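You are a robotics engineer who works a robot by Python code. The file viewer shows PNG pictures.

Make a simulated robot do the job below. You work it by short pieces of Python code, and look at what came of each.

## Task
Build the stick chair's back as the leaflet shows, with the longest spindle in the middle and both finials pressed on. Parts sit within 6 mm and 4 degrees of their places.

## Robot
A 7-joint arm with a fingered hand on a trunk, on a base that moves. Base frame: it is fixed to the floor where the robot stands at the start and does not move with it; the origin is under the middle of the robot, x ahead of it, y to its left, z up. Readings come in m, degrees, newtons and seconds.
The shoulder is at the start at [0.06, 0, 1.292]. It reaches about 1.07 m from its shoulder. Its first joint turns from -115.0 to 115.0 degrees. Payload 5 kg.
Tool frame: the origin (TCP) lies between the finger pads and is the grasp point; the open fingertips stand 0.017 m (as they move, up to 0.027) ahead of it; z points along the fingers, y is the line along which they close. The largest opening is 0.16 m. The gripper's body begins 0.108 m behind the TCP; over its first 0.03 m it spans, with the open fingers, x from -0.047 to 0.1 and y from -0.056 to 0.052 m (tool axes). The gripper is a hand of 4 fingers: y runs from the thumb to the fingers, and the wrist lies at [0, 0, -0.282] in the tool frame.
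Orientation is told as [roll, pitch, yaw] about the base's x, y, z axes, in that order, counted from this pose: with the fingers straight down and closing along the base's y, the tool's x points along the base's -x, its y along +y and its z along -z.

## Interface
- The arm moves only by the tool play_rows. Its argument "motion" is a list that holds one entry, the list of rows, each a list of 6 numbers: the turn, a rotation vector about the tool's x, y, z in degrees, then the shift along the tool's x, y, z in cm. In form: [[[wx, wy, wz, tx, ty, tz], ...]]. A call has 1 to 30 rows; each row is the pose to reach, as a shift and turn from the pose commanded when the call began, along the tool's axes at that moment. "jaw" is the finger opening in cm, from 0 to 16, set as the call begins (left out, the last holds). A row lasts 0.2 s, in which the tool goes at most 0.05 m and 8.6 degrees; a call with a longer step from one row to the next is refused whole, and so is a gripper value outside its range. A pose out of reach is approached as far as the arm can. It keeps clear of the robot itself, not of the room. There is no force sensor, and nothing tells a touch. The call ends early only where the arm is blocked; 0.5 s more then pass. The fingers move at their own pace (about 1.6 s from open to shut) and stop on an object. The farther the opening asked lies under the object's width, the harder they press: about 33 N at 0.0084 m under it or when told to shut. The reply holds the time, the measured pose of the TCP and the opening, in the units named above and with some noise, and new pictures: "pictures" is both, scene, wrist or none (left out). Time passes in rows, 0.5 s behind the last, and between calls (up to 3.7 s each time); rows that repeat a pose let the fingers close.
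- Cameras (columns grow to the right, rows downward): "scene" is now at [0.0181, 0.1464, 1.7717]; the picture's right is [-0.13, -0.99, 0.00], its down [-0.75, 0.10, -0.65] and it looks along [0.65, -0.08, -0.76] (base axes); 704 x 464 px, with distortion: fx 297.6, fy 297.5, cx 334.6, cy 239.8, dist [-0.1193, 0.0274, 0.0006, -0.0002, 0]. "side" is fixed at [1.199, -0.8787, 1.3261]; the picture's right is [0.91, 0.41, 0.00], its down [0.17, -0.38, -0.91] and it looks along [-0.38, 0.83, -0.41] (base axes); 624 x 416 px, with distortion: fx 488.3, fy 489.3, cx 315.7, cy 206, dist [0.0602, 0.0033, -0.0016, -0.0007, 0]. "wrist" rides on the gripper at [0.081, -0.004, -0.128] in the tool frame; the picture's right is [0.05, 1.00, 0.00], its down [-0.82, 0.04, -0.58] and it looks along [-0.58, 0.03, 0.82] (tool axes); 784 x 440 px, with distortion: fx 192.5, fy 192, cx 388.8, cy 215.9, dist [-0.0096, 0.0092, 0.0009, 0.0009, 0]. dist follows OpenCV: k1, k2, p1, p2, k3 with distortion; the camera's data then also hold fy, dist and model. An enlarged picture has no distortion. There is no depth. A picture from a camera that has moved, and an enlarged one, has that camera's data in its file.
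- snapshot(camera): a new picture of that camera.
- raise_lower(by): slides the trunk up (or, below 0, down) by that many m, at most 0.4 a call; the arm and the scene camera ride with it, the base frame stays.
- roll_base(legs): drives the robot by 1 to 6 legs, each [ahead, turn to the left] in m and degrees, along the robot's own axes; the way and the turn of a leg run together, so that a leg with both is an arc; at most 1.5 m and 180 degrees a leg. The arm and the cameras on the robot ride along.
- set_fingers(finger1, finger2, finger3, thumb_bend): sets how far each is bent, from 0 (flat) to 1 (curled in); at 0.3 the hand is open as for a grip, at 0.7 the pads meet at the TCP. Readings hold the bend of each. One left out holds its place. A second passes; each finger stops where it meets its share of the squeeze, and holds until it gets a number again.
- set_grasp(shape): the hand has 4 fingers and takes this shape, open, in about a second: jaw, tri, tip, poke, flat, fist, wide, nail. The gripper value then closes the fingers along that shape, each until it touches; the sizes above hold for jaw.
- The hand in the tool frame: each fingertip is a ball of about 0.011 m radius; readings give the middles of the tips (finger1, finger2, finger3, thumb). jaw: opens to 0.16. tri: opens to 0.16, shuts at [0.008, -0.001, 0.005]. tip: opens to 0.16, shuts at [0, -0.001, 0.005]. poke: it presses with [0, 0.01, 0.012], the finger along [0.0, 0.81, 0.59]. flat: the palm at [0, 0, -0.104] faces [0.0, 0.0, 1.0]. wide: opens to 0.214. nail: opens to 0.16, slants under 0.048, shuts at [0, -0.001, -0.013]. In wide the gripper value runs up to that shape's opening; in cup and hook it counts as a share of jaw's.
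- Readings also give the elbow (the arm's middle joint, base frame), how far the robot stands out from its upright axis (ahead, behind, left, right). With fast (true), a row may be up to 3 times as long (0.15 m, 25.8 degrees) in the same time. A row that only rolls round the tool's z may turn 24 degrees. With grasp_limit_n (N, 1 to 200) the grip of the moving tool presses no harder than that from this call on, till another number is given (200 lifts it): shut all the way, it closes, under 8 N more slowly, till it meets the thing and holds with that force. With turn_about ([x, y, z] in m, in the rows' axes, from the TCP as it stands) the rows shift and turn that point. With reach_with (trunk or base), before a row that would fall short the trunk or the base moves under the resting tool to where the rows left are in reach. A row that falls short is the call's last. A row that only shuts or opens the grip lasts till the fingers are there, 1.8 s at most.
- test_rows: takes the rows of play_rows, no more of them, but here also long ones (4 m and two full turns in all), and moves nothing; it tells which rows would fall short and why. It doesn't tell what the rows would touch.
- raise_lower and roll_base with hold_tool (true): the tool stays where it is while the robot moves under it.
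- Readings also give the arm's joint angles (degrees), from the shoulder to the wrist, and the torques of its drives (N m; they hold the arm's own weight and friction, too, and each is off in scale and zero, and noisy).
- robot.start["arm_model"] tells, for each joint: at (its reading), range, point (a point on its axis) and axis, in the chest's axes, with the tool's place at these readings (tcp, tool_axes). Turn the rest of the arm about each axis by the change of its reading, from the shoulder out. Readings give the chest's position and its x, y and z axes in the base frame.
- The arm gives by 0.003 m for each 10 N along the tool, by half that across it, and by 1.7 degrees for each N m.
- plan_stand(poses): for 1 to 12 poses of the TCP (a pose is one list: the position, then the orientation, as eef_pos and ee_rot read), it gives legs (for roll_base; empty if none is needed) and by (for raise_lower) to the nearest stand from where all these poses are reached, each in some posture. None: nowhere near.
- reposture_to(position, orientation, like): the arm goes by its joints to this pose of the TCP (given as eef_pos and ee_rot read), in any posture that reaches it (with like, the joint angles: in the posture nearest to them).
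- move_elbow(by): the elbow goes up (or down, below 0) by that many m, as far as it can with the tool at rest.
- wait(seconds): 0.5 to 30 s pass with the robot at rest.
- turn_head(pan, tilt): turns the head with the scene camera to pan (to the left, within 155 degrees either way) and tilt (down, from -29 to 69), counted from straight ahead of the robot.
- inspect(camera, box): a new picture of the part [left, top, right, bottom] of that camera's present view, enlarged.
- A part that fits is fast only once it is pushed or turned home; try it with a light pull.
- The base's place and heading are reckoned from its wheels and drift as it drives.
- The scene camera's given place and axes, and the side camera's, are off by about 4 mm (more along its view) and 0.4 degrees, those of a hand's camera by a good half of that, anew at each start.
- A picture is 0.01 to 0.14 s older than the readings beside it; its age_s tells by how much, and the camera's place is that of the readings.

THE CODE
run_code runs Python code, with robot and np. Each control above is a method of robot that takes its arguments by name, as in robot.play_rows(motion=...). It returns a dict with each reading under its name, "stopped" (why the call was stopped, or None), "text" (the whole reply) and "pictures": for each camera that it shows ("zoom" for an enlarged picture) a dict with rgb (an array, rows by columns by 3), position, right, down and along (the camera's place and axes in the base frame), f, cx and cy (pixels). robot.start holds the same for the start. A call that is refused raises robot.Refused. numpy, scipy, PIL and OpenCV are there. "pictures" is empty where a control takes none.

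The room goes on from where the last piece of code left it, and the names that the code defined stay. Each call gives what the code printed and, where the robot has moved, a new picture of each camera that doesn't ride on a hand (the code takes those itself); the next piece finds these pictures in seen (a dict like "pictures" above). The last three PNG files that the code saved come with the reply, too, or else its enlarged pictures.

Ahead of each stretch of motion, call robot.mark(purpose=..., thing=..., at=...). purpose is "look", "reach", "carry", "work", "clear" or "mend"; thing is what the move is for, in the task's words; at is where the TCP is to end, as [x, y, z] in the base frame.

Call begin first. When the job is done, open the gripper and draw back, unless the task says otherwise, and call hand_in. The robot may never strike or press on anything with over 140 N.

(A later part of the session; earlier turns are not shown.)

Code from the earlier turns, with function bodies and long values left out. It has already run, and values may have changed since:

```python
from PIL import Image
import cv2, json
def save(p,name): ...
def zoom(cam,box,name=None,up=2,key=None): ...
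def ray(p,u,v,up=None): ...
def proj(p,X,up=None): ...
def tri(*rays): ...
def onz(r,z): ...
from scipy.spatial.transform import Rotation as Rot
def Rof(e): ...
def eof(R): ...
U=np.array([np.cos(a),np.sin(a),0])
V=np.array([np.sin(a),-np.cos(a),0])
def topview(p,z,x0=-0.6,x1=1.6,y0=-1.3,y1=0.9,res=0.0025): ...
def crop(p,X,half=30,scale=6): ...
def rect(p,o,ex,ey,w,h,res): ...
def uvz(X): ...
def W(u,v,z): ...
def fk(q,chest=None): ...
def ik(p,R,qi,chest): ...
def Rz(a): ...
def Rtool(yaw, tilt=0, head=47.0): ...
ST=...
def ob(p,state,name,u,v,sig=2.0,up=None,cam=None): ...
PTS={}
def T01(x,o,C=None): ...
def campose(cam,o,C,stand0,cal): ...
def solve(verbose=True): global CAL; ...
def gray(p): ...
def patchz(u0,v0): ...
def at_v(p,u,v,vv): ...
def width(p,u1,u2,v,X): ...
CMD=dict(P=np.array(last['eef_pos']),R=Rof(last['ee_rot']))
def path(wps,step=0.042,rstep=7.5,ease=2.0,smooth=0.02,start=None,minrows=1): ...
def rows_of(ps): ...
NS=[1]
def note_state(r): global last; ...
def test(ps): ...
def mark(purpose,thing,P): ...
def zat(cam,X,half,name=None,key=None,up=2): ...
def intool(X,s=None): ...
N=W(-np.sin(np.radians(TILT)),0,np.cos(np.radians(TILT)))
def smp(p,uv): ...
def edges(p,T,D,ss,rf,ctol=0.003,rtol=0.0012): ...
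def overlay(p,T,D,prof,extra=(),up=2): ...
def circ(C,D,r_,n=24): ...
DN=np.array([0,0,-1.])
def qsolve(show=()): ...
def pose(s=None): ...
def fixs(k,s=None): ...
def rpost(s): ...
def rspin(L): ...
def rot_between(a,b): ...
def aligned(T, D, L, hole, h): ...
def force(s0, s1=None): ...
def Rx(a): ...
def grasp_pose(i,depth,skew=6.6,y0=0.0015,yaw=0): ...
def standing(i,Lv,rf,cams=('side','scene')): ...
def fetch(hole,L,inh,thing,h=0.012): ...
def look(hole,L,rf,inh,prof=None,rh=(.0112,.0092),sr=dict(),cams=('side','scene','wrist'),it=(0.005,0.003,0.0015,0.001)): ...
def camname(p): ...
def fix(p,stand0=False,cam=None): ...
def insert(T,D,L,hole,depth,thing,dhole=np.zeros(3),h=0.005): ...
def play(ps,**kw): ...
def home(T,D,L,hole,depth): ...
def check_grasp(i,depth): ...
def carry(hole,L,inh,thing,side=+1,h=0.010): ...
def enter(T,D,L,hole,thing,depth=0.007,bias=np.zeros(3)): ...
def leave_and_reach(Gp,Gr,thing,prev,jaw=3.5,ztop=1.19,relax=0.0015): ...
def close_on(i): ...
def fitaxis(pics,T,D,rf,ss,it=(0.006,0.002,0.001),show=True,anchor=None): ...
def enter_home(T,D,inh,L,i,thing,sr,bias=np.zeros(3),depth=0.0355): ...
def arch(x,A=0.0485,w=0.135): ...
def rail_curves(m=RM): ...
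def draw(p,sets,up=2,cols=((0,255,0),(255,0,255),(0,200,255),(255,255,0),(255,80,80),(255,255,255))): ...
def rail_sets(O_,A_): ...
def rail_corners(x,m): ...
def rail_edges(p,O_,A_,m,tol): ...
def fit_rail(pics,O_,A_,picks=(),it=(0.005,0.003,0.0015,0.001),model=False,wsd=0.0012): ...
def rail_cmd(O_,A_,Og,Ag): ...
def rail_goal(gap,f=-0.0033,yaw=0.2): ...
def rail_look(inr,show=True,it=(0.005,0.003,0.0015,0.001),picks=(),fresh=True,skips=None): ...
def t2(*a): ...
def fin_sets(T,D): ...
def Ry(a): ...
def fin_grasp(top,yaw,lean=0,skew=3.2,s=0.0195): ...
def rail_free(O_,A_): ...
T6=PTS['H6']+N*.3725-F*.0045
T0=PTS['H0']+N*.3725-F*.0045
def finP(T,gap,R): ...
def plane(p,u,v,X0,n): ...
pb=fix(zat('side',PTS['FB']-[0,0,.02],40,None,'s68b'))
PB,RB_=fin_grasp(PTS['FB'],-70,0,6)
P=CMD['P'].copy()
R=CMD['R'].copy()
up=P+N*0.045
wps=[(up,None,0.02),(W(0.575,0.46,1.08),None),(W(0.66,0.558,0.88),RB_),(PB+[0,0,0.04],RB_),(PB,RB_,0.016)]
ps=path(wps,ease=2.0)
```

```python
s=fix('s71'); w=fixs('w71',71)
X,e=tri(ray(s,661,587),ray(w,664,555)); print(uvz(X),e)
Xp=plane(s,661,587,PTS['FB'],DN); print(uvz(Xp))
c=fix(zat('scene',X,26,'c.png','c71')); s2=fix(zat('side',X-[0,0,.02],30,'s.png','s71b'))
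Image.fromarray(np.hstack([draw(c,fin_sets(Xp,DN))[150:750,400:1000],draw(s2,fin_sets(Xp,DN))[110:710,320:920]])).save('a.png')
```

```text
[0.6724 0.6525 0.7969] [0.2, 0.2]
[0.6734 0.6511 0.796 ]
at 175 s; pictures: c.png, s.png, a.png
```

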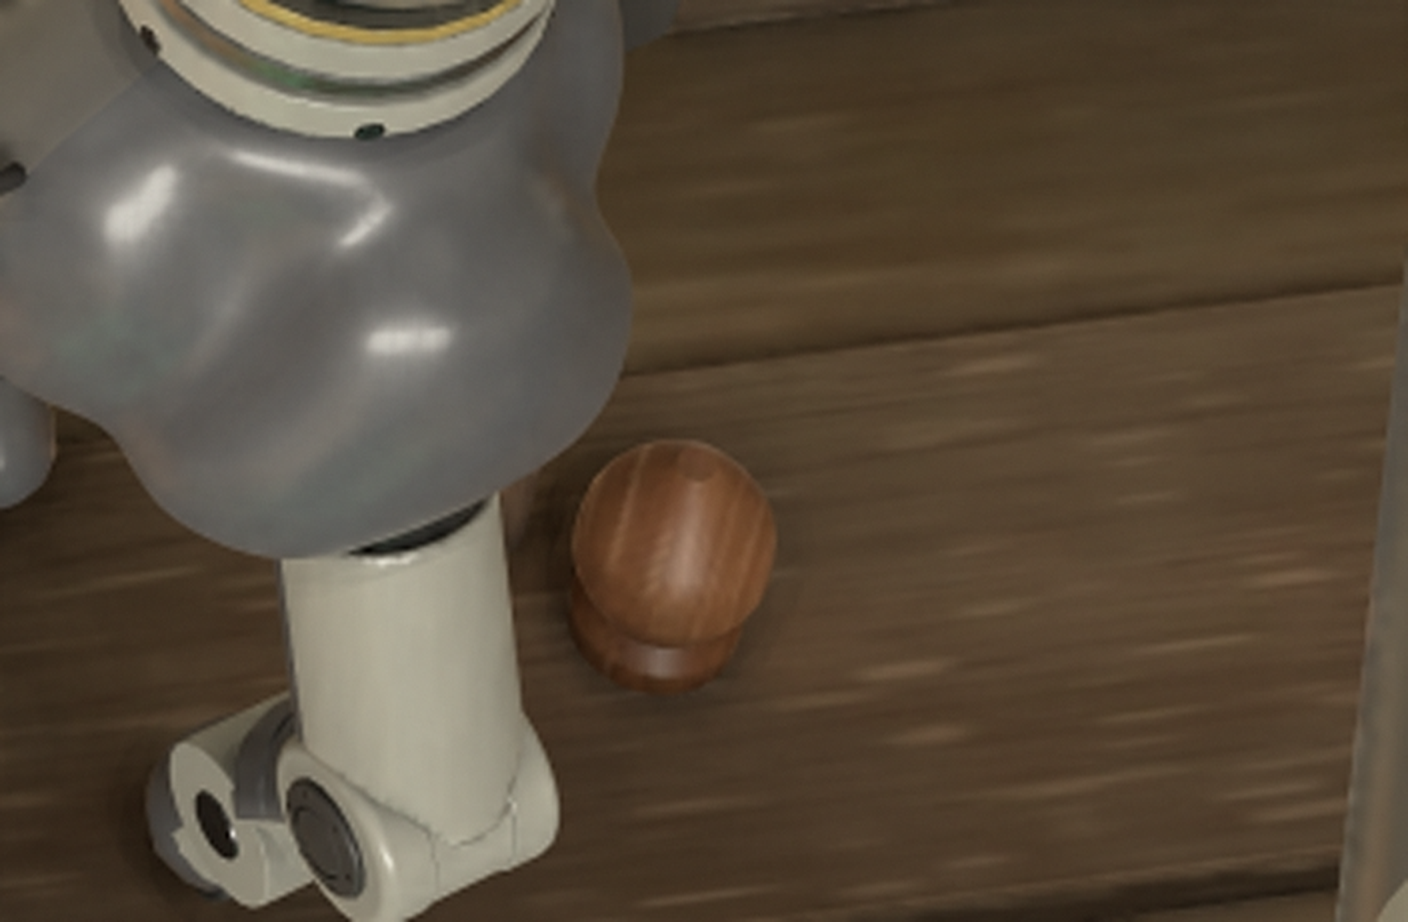

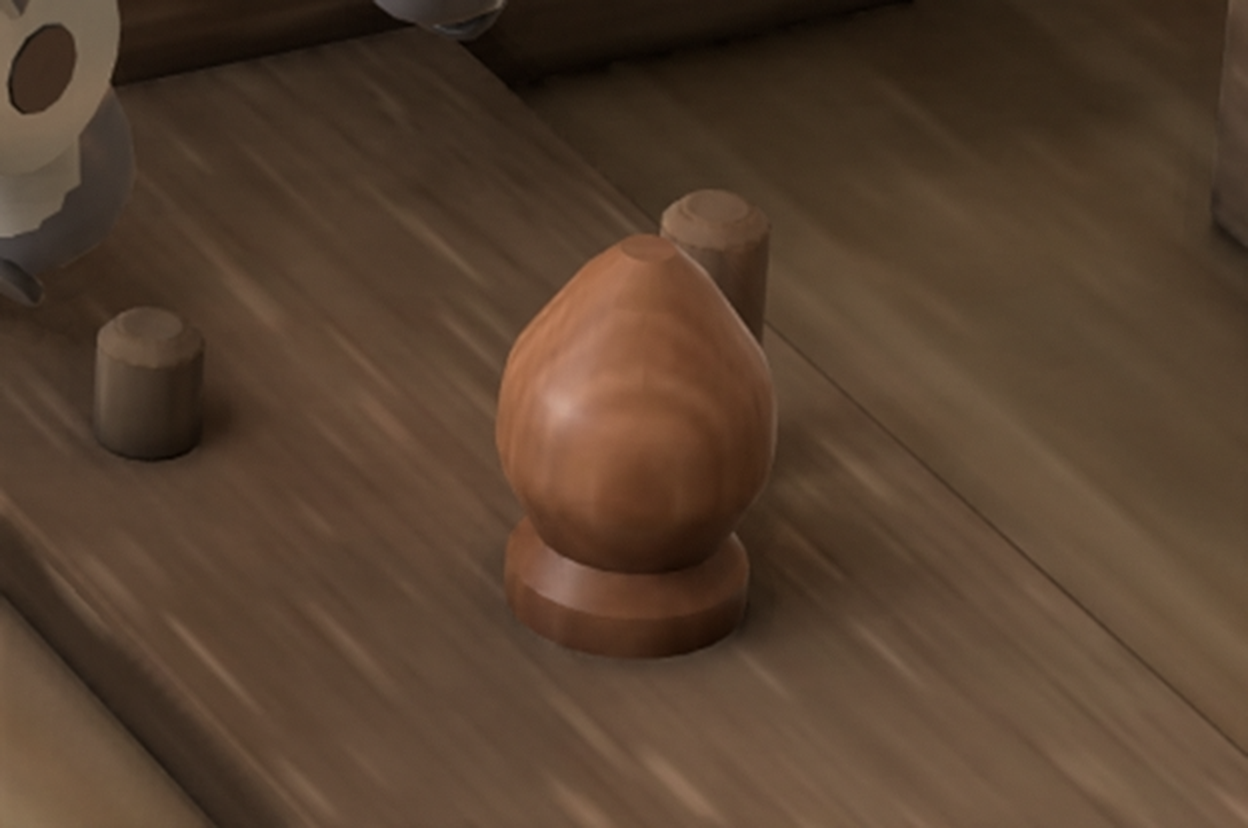

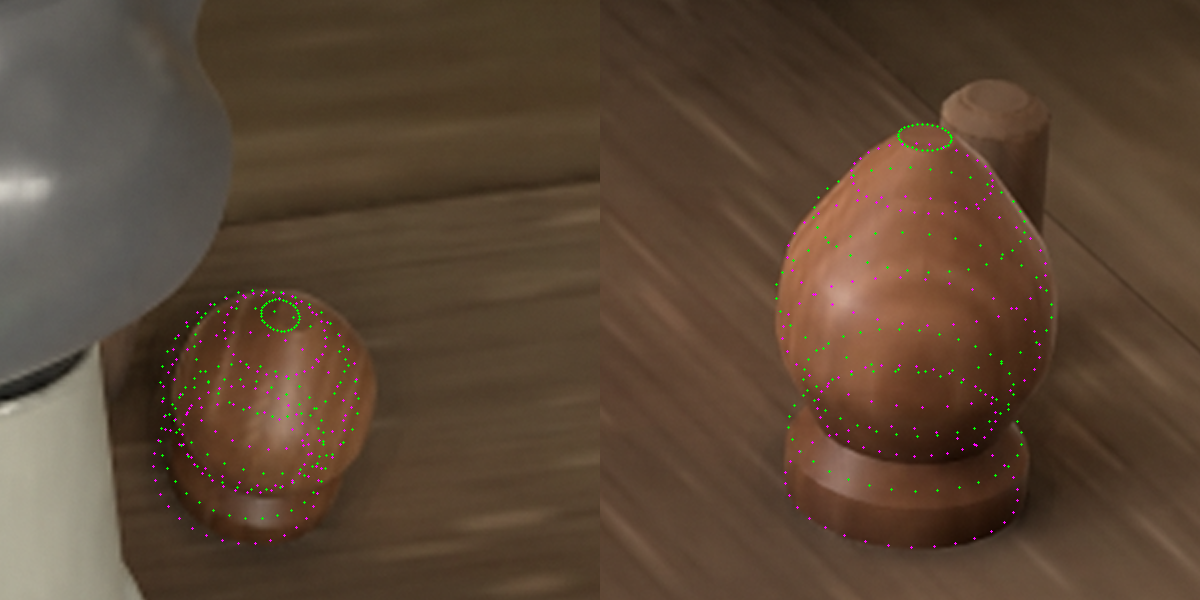

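```python
X,e=tri(ray(s2,650,247),ray(c,695,468)); print(uvz(X),e); PTS['FB2']=X
print({k:uvz(v).round(3).tolist() for k,v in PTS.items() if k[0] not in 'H'})
print([j['range'] for j in robot.start['arm_model']['joints']] if 'joints' in robot.start['arm_model'] else robot.start['arm_model'])
p=fix(zoom('side',[300,200,525,350],None,key='s71c'))
def line(a,b,n=30): return np.linspace(a,b,n)
sets=[np.vstack([line(W(0.789,0.588,0.811),W(0.789,1.0,0.811)),line(W(0.789,0.588,0.811),W(0.789,0.588,0.745))]),
      np.vstack([circ(W(0.693,0.632,0.785),DN,.0064,16),circ(W(0.64,0.602,0.767),DN,.005,16)])]
for yaw,col in ((-150,0),(20,1)):
    P_,R_=fin_grasp(X,yaw,0,5)
    print(yaw,[uvz(P_+R_@t).round(3).tolist() for t in ST[71]['tips']])
    sets.append(np.vstack([circ(P_+R_@t,DN,.011,16) for t in ST[71]['tips']]+[line(P_+R_@t,(P_+R_@t)*[1,1,0]+[0,0,.753],8) for t in ST[71]['tips']]))
Image.fromarray(draw(p,sets)).save('a.png')
```

```text
[0.6726 0.653  0.7969] [0.4, 0.4]
{'FA': [0.643, 0.991, 0.797], 'L0': [0.873, 1.002, 0.936], 'L1': [0.808, 1.003, 0.824], 'L2': [0.807, 0.853, 0.824], 'L3': [0.935, 0.603, 1.05], 'L4': [0.872, 0.853, 0.936], 'PEG': [0.641, 0.602, 0.767], 'RA': [0.695, 0.961, 0.809], 'RB': [0.693, 0.632, 0.809], 'T0': [0.479, 0.504, 1.11], 'T1': [0.53, 0.503, 1.156], 'T2': [0.583, 0.503, 1.154], 'T3': [0.634, 0.503, 1.11], 'T4': [0.686, 0.502, 1.157], 'T5': [0.737, 0.502, 1.138], 'T6': [0.789, 0.502, 1.138], 'T7': [0.841, 0.502, 1.138], 't_c1a': [0.091, -0.029, -0.02], 't_c1b': [0.081, -0.019, -0.059], 't_c2a': [0.07, -0.051, -0.02], 't_c3a': [0.05, -0.073, -0.02], 't_cta': [-0.054, 0.067, -0.019], 't_3a': [0.043, -0.025, -0.013], 't_3b': [0.052, -0.033, -0.052], 't_3c': [-0.022, 0.037, -0.018], 't_3d': [-0.035, 0.054, -0.053], 't_5foot': [-0.029, 0.02, 0.344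], 't_5top': [0.008, -0.007, -0.057], 'FB': [0.671, 0.565, 0.796], 'FB2': [0.673, 0.653, 0.797]}
{'at': [36.25, 16.66, 2.12, 114.4, -16.03, 57.16, -138.93], 'range': [[-112.0, 112.0], [-18.0, 155.0], [-147.0, 147.0], [2.0, 147.0], [-164.0, 164.0], [-164.0, 164.0], [-172.0, 172.0]], 'point': [[0.06, 0.0, -0.0999], [0.06, 0.0, 0.0001], [0.0868, -0.0197, 0.1113], [0.1808, -0.0868, 0.3594], [0.281, -0.1543, 0.3066], [0.4487, -0.2661, 0.1311], [0.4487, -0.2661, 0.0611]], 'axis': [[0.0, 0.0, -1.0], [0.5913, 0.8064, 0.0], [0.2312, -0.1695, 0.958], [0.5624, 0.8268, 0.0106], [0.6275, -0.4184, -0.6567], [0.6532, 0.5687, -0.4999], [0.0003, 0.0001, -1.0]], 'slides': [False, False, False, False, False, False, False], 'tcp': [0.4488, -0.2661, -0.1507], 'tool_axes': [[-1.0, 0.0003, -0.0003], [0.0003, 1.0, 0.0001], [0.0003, 0.0001, -1.0]]}
-150 [[0.76, 0.745, 0.808], [0.69, 0.682, 0.779], [0.707, 0.773, 0.806], [0.655, 0.623, 0.775]]
20 [[0.603, 0.547, 0.808], [0.661, 0.622, 0.779], [0.659, 0.529, 0.806], [0.684, 0.685, 0.775]]
at 175 s; pictures: a.png
```

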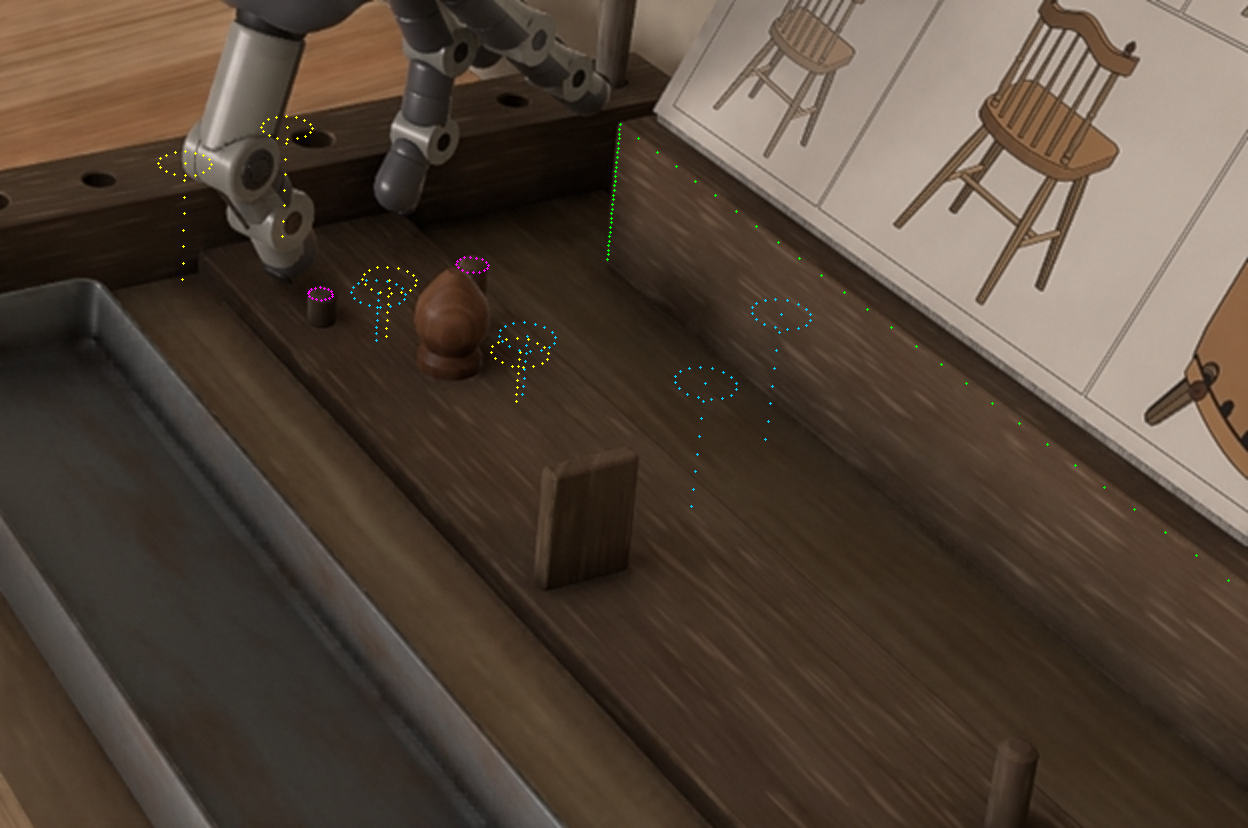

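```python
PB,RB_=fin_grasp(PTS['FB2'],-150,0,4)
P=CMD['P'].copy(); Rm=fin_grasp(PTS['FB2'],-110,0,5)[1]
wps=[(P+[0,0,0.048]-U*.006,None,0.022),(W(0.648,0.612,0.845),Rm),(PB+[0,0,0.048],RB_),(PB,RB_,0.016)]
ps=path(wps,ease=1.5,rstep=8.2)
ln=np.array([0.112,-0.065]); ln/=np.linalg.norm(ln)
for p,r in ps:
    t=np.array([uvz(p+r@x) for x in ST[71]['tips']])
    dl=(-( (t[:,[0,2]]-[0.808,0.824])@ln)).min()-.011
    db=np.linalg.norm(np.c_[np.maximum(0.789-t[:,0],0),np.maximum(.588-t[:,1],0),np.maximum(t[:,2]-.811,0)],axis=1).min()-.011
    df=np.linalg.norm(t-(uvz(PTS['FB2'])-[0,0,.018]),axis=1).min()-.011-.016
    print(uvz(p),'leaf %.0f block %.0f fin %.0f'%(dl*1e3,db*1e3,df*1e3))
test(ps)
```

```text
[0.6704 0.5651 0.7885] leaf -4 block 25 fin 57
[0.668  0.5651 0.8076] leaf 8 block 32 fin 60
[0.6652 0.5668 0.8257] leaf 19 block 40 fin 67
[0.662  0.5741 0.8324] leaf 25 block 37 fin 69
[0.6585 0.5835 0.8355] leaf 30 block 39 fin 65
[0.655  0.5929 0.8386] leaf 34 block 43 fin 56
[0.6517 0.602  0.8417] leaf 37 block 47 fin 49
[0.6496 0.6112 0.8438] leaf 40 block 49 fin 43
[0.6525 0.6195 0.8423] leaf 39 block 48 fin 37
[0.6574 0.6277 0.8394] leaf 38 block 44 fin 32
[0.6622 0.6358 0.8365] leaf 38 block 42 fin 29
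[0.6671 0.644  0.8335] leaf 41 block 41 fin 29
[0.6714 0.6511 0.8288] leaf 43 block 39 fin 29
[0.6726 0.6532 0.8168] leaf 39 block 31 fin 20
[0.6726 0.6532 0.8012] leaf 31 block 21 fin 11
[0.6726 0.6532 0.7874] leaf 24 block 18 fin 7
[0.6726 0.6532 0.7822] leaf 22 block 18 fin 6
17 every row is in reach
fingertips at the last pose, as now bent (base frame): [[1.064, 0.047, 0.806], [0.969, 0.038, 0.779], [1.048, -0.011, 0.804], [0.903, 0.053, 0.776]]
at 175 s; pictures: scene, side
```

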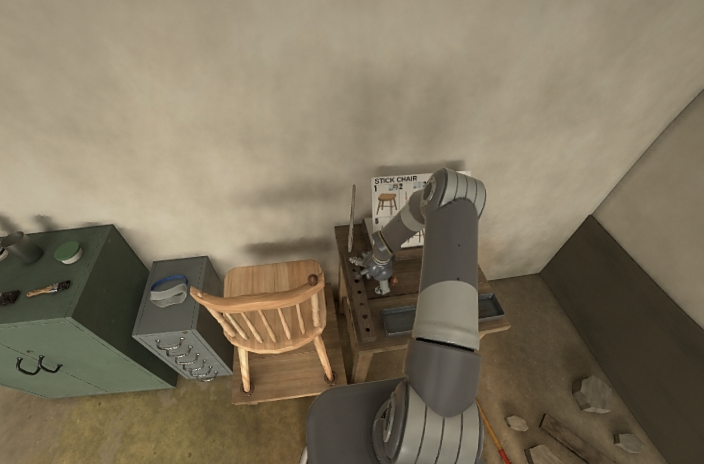

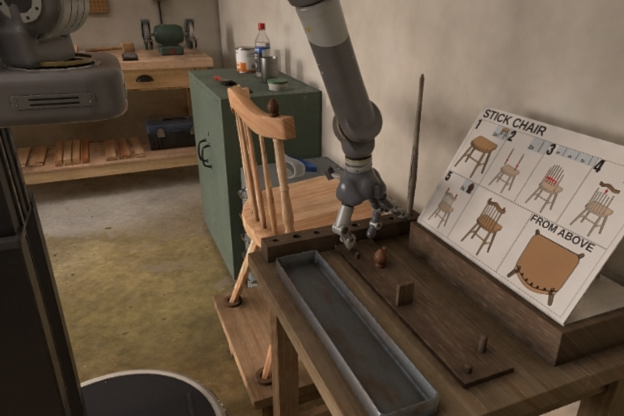

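```python
mark('mend','second finial',PB)
play(ps[:13])
w=fixs(zoom('wrist',[250,100,550,400],None,key='w72') and 'w72',NS[0]); s=fix(zat('side',PTS['FB2'],45,None,'s72'))
Image.fromarray(np.hstack([draw(w,fin_sets(PTS['FB2'],DN))[50:650,450:1150],draw(s,fin_sets(PTS['FB2'],DN))[110:710,270:970]])).save('a.png')
```

```text
st 72 t 178.3 stopped None uvz [0.6722 0.6512 0.8274] err mm [ 0.8  0.1 -1.4] deg [-0.04 -0.35 -0.23] open 0.0472
  tips [[0.0295, 0.1252, -0.0153], [0.0003, 0.033, 0.0058], [-0.03, 0.123, -0.0133], [-0.0001, -0.0351, 0.004]] bend [0.01, 0.59, 0.02, 0.58] 
  q [14.5, 62.8, -1.0, 88.4, -12.1, 30.3, 38.7] tq [0.96, -42.78, -0.63, -7.44, -0.13, -0.5, -0.28] chest z 1.2928
at 178 s; pictures: scene, side, a.png
```

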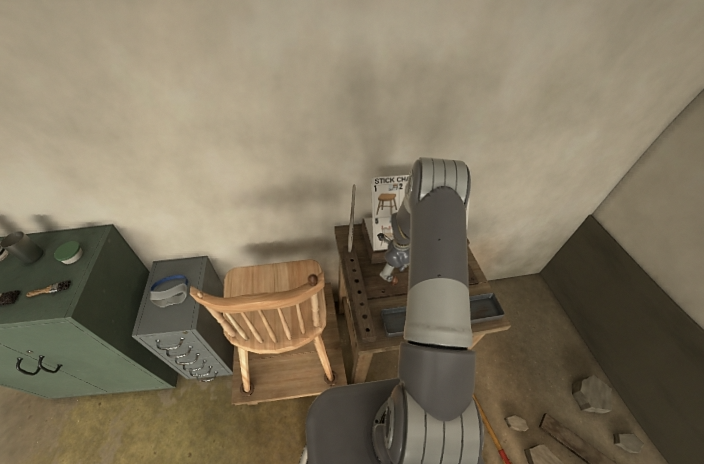

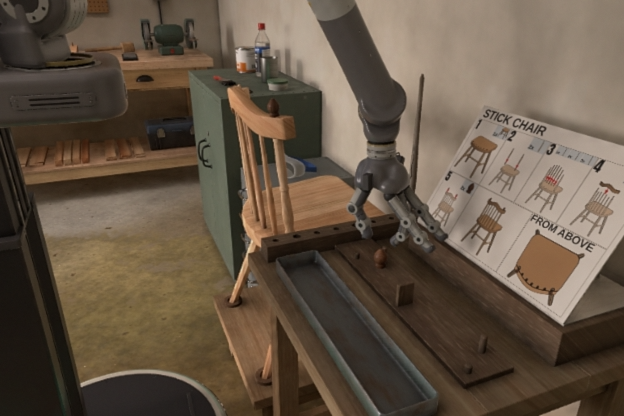

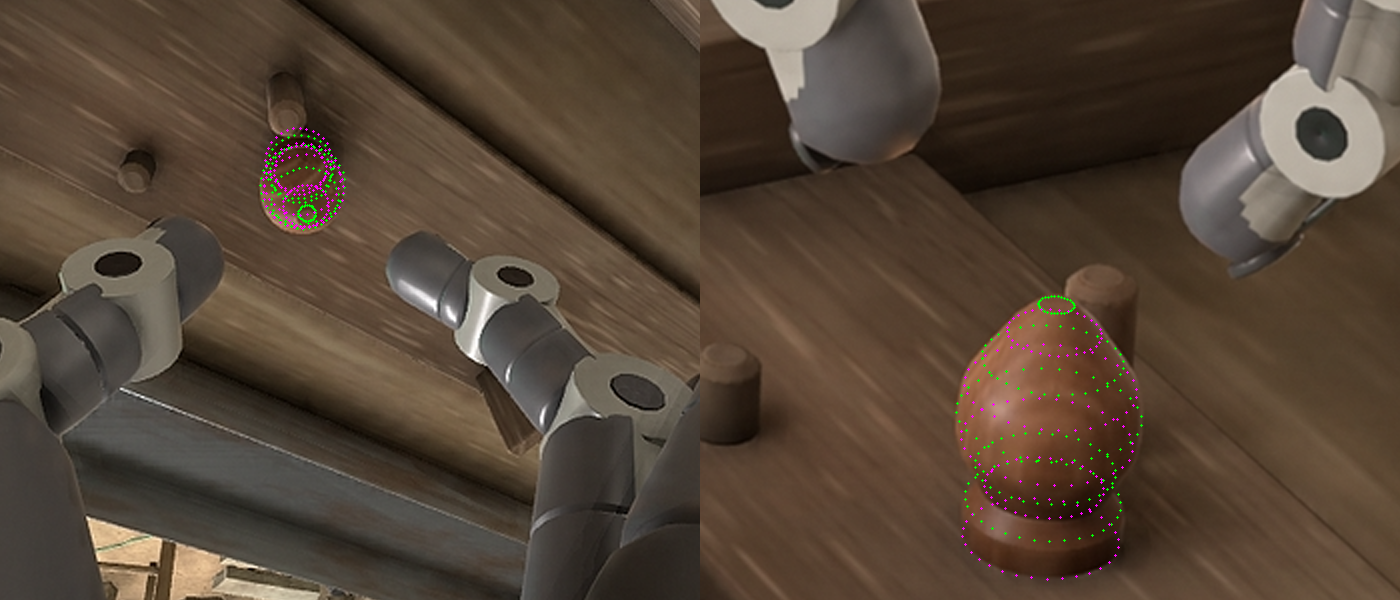

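```python
mark('reach','second finial',PB)
play(path([(PB+[0,0,0.03],RB_,0.02),(PB+[0,0,0.0005],RB_,0.016)],ease=1.0))
zoom('wrist',[310,130,470,290],'w.png',key='w73'); zat('side',PTS['FB2'],45,'s.png','s73'); print(intool(PTS['FB2']-[0,0,.02])*1000)
```

```text
st 73 t 179.4 stopped None uvz [0.6732 0.6549 0.7827] err mm [ 0.6  1.7 -0. ] deg [-0.11 -0.4  -0.1 ] open 0.0472
  tips [[0.0295, 0.1252, -0.0153], [0.0003, 0.033, 0.0058], [-0.03, 0.123, -0.0133], [-0.0001, -0.0351, 0.004]] bend [0.01, 0.59, 0.02, 0.58] 
  q [14.3, 68.9, -1.6, 84.1, -10.8, 28.4, 40.3] tq [1.42, -43.16, -0.72, -7.09, 0.02, -0.54, -0.3] chest z 1.2928
[ 0.4199 -2.3341  5.6337]
at 179 s; pictures: scene, side, w.png, s.png
```

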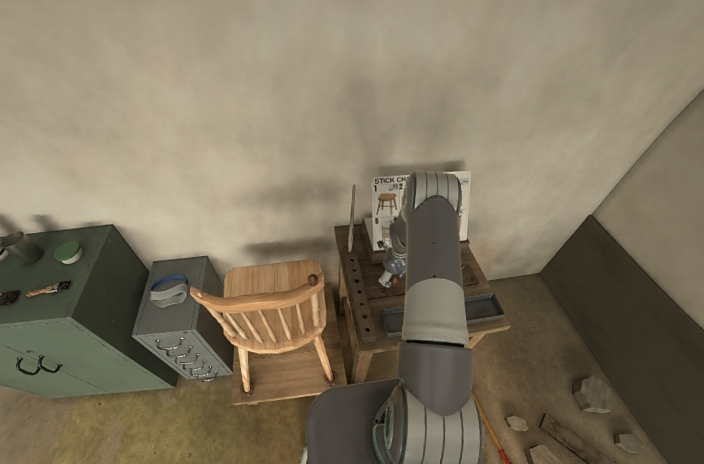

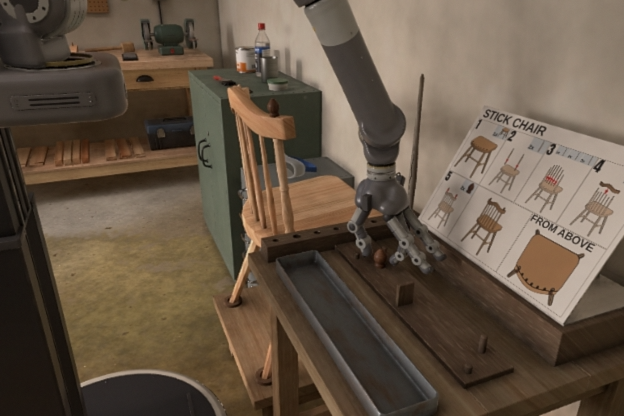

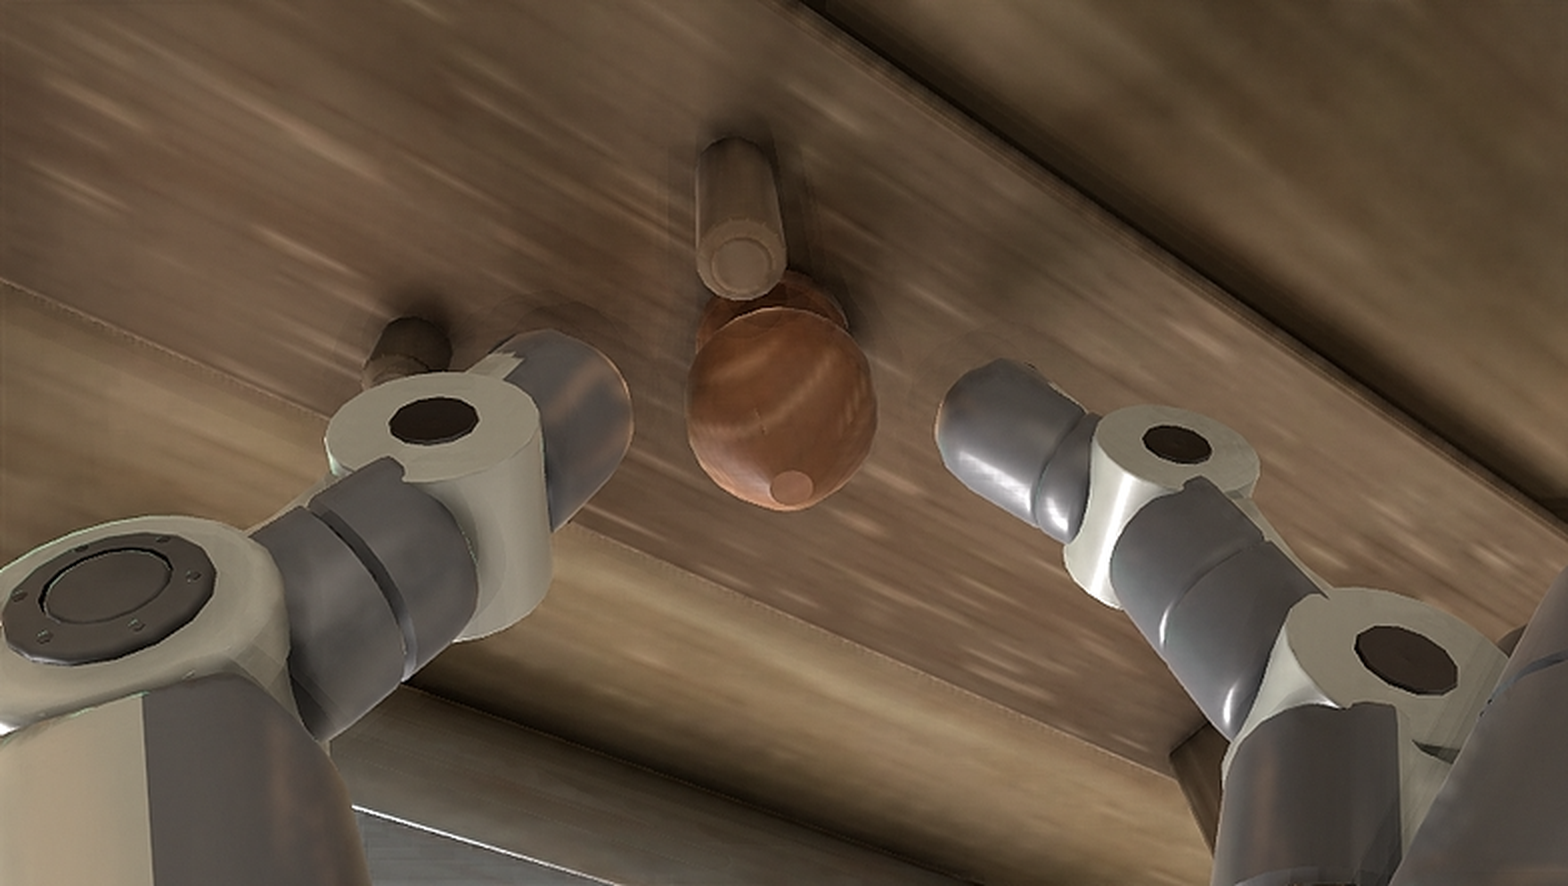

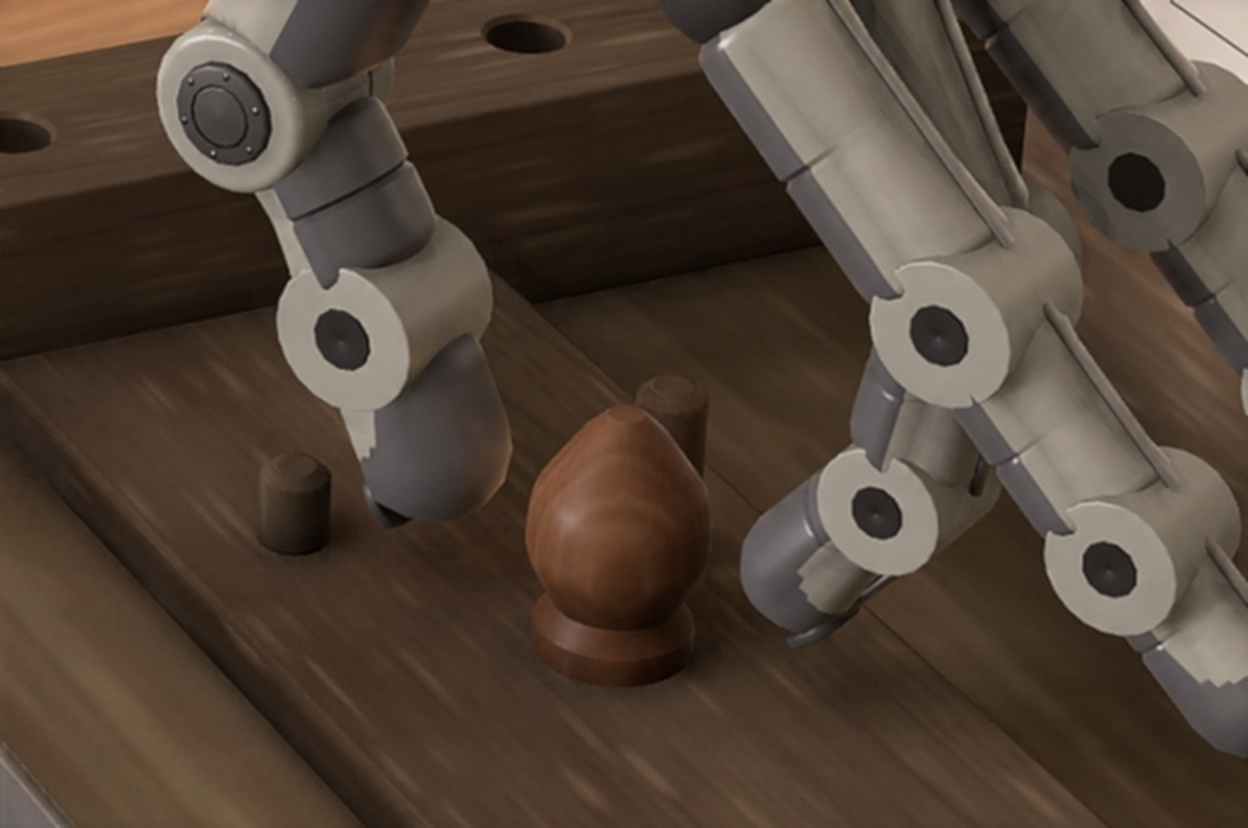

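```python
play([(CMD['P'],CMD['R'])],jaw=0)
zoom('wrist',[310,130,470,290],'w.png',key='w74'); zat('side',PTS['FB2'],45,'s.png','s74')
row=[]
for c_,h in (('side',26),('scene',20)):
    p=fix(zat(c_,T0-N*.01,h,None,c_+'T0b'))
    row.append(cv2.resize(draw(p,[np.vstack([circ(T0-N*s_,N,r,24) for s_,r in ((0,0.0035),(0.02,0.0064))])],up=1),(780,520)))
Image.fromarray(np.hstack(row)).save('a.png')
```

```text
st 74 t 181.1 stopped None uvz [0.6732 0.6549 0.7828] err mm [0.6 1.7 0.1] deg [-0.06 -0.31 -0.  ] open 0.0256
  tips [[0.0299, 0.1122, -0.0041], [0.0007, 0.0189, 0.0049], [-0.0298, 0.1121, -0.0041], [-0.0002, -0.0253, 0.0028]] bend [0.12, 0.66, 0.12, 0.63] 
  q [14.3, 68.8, -1.6, 84.2, -10.8, 28.3, 40.4] tq [1.37, -42.51, -0.57, -7.24, -0.07, -0.41, -0.32] chest z 1.2928
at 181 s; pictures: scene, side, w.png, s.png, a.png
```

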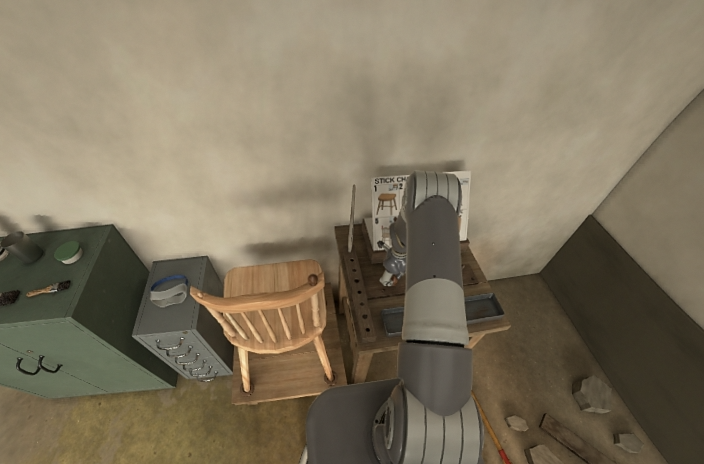

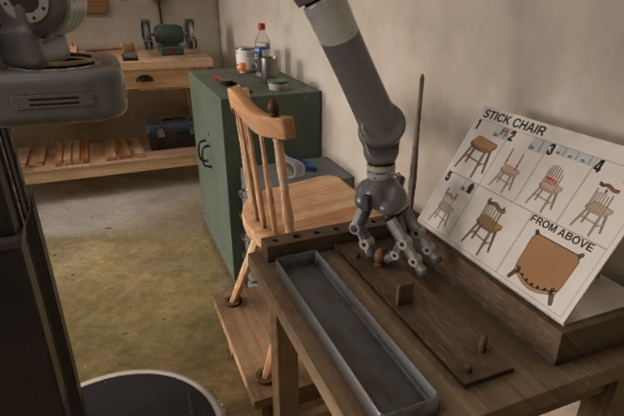

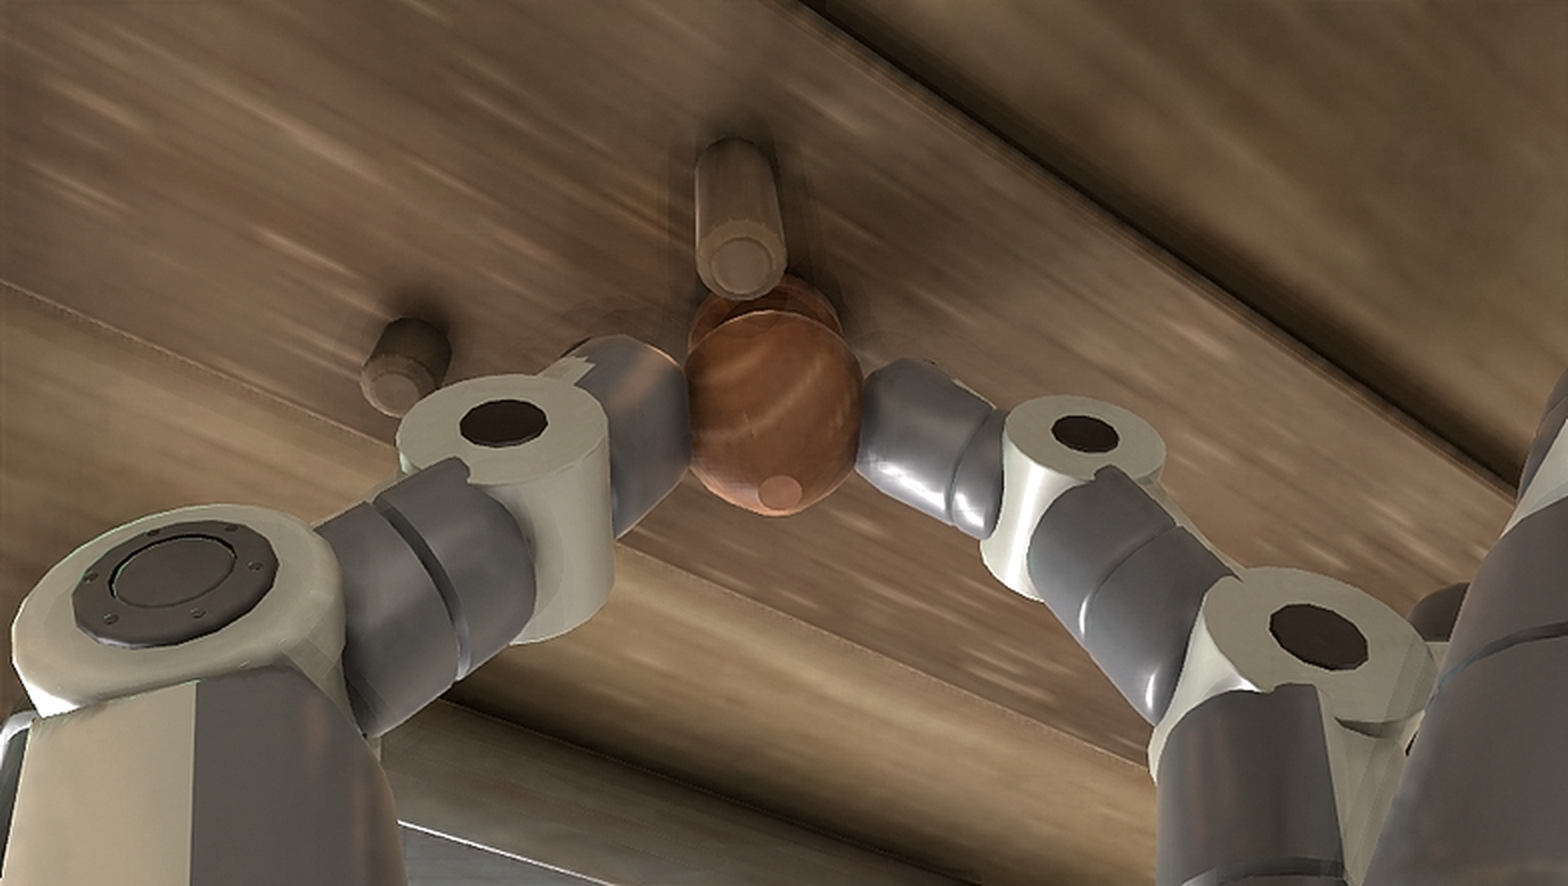

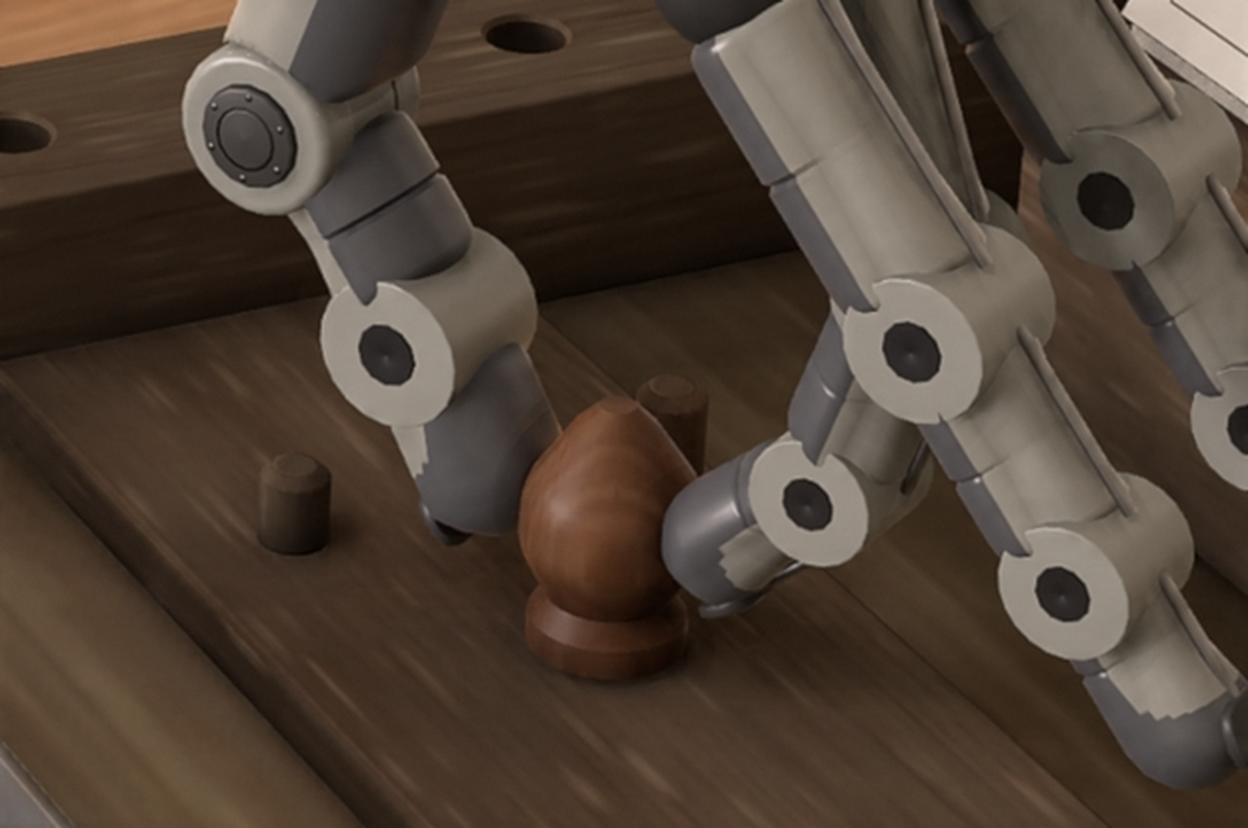

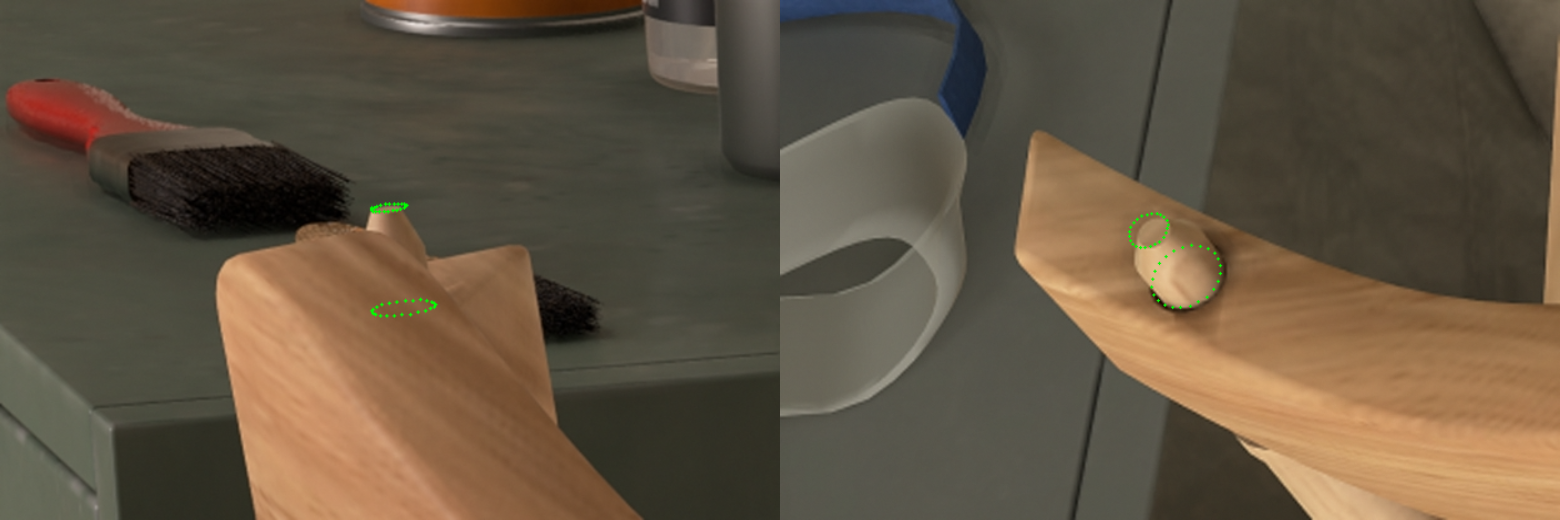

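```python
X,e=tri(ray(fix('s74'),619,407),ray(fixs('w74',74),780,492)); print(uvz(X),e)
FT=CMD['R'].T@(X-CMD['P']); print(FT*1000)
T0=T0+V*0.0006
Rz=Rot.from_rotvec([0,0,np.radians(40)]).as_matrix()
R0f=rot_between(DN,-N)@Rz@CMD['R']
Ph=finP(T0,0.008,R0f); P=CMD['P'].copy()
wps=[(P+[0,0,0.045],None,0.022),(W(0.635,0.54,1.03),None),(W(0.615,0.38,1.125),R0f),(W(0.58,0.10,1.13),R0f),(Ph+N*0.03,R0f),(Ph,R0f,0.015)]
ps=path(wps,ease=2.0)
for p,r in ps: print(uvz(p),end='')
r=test(ps)
if 'every row is in reach' in str(r) or True:
    pass
```

```text
[0.6718 0.6526 0.7981] [0.3, 0.3]
[ -0.4374   0.1116 -15.4347]
[0.6726 0.6532 0.7882][0.6726 0.6532 0.8041][0.6712 0.649  0.8287][0.6666 0.6351 0.86  ][0.6602 0.6159 0.8944][0.6537 0.5961 0.9298][0.6471 0.5763 0.9652][0.6405 0.5564 1.0004][0.6349 0.5335 1.0296][0.6308 0.5061 1.0501][0.6271 0.4771 1.0673][0.6235 0.4481 1.0846][0.6199 0.4191 1.1018][0.6162 0.3896 1.1169][0.6117 0.354  1.1248][0.6067 0.3137 1.1262][0.6016 0.2729 1.1269][0.5965 0.2322 1.1276][0.5914 0.1914 1.1284][0.5863 0.1507 1.1291][0.5794 0.1105 1.1288][0.5665 0.0723 1.1254][0.5495 0.0364 1.1197][0.5371 0.0098 1.1114][0.534  0.0011 1.0987][0.535  0.0011 1.0879][0.5353 0.0011 1.0842]27 every row is in reach
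fingertips at the last pose, as now bent (base frame): [[0.45, 0.467, 1.105], [0.384, 0.4, 1.081], [0.478, 0.414, 1.103], [0.345, 0.381, 1.076]]
at 181 s; pictures: scene, side
```

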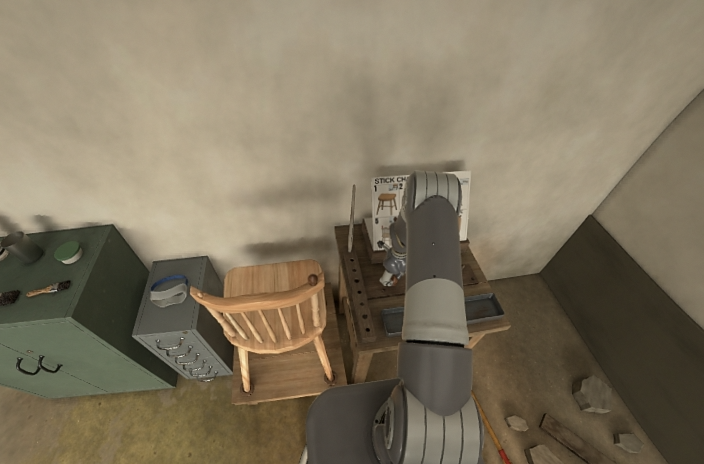

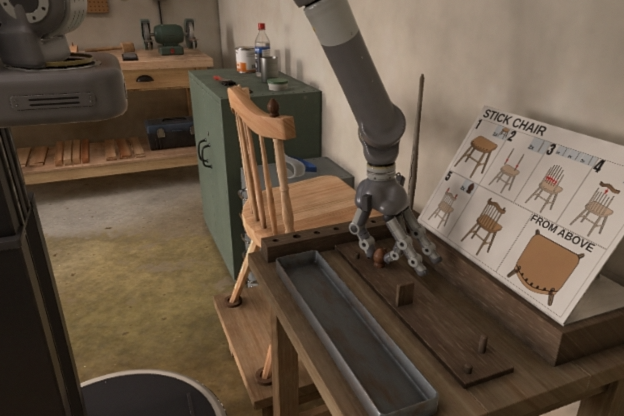

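```python
mark('carry','second finial',Ph)
play(ps)
zoom('wrist',[310,130,470,290],'w.png',key='w75')
zat('scene',T0+N*.02,24,'c.png','c75')
zat('side',T0+N*.015,30,'s.png','s75')
```

```text
st 75 t 186.9 stopped None uvz [0.5363 0.0013 1.084 ] err mm [ 1.   0.3 -0.2] deg [ 0.05 -0.07  0.03] open 0.0255
  tips [[0.0298, 0.0953, 0.0042], [0.0007, 0.0189, 0.0049], [-0.0289, 0.0965, 0.0034], [-0.0002, -0.0253, 0.0028]] bend [0.27, 0.66, 0.26, 0.63] 
  q [-43.7, 40.4, 10.9, 86.6, -35.1, 59.0, 67.1] tq [1.91, -39.94, 0.99, -10.86, -0.14, -0.59, -0.36] chest z 1.2921
Traceback (most recent call last):
  File "code32", line 7, in fix
    c=cam or camname(p); q=_fix(p,stand0,c); q['cam']=c; return q
                           ~~~~^^^^^^^^^^^^
  File "code16", line 5, in fix
    o,C=campose(cam or camname(p),np.array(p['position']),C,stand0,CAL); q=dict(p); q.update(position=o,right=C[:,0],down=C[:,1],along=C[:,2]); return q
        ~~~~~~~^^^^^^^^^^^^^^^^^^^^^^^^^^^^^^^^^^^^^^^^^^^^^^^^^^^^^^^^
  File "code15", line 44, in campose
    if stand0 or cam=='side': o,C=T01(cal[18:21],o,C)
                                  ~~~^^^^^^^^^^^^^^^^
  File "code15", line 39, in T01
    Rr=Rz(np.degrees(x[2])); c=np.array([0.37,-0.29,0]); o2=Rr@(o-c)+c+np.array([x[0],x[1],0])
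TypeError: 'numpy.ndarray' object is not callable
at 187 s; pictures: scene, side, w.png, c.png
```

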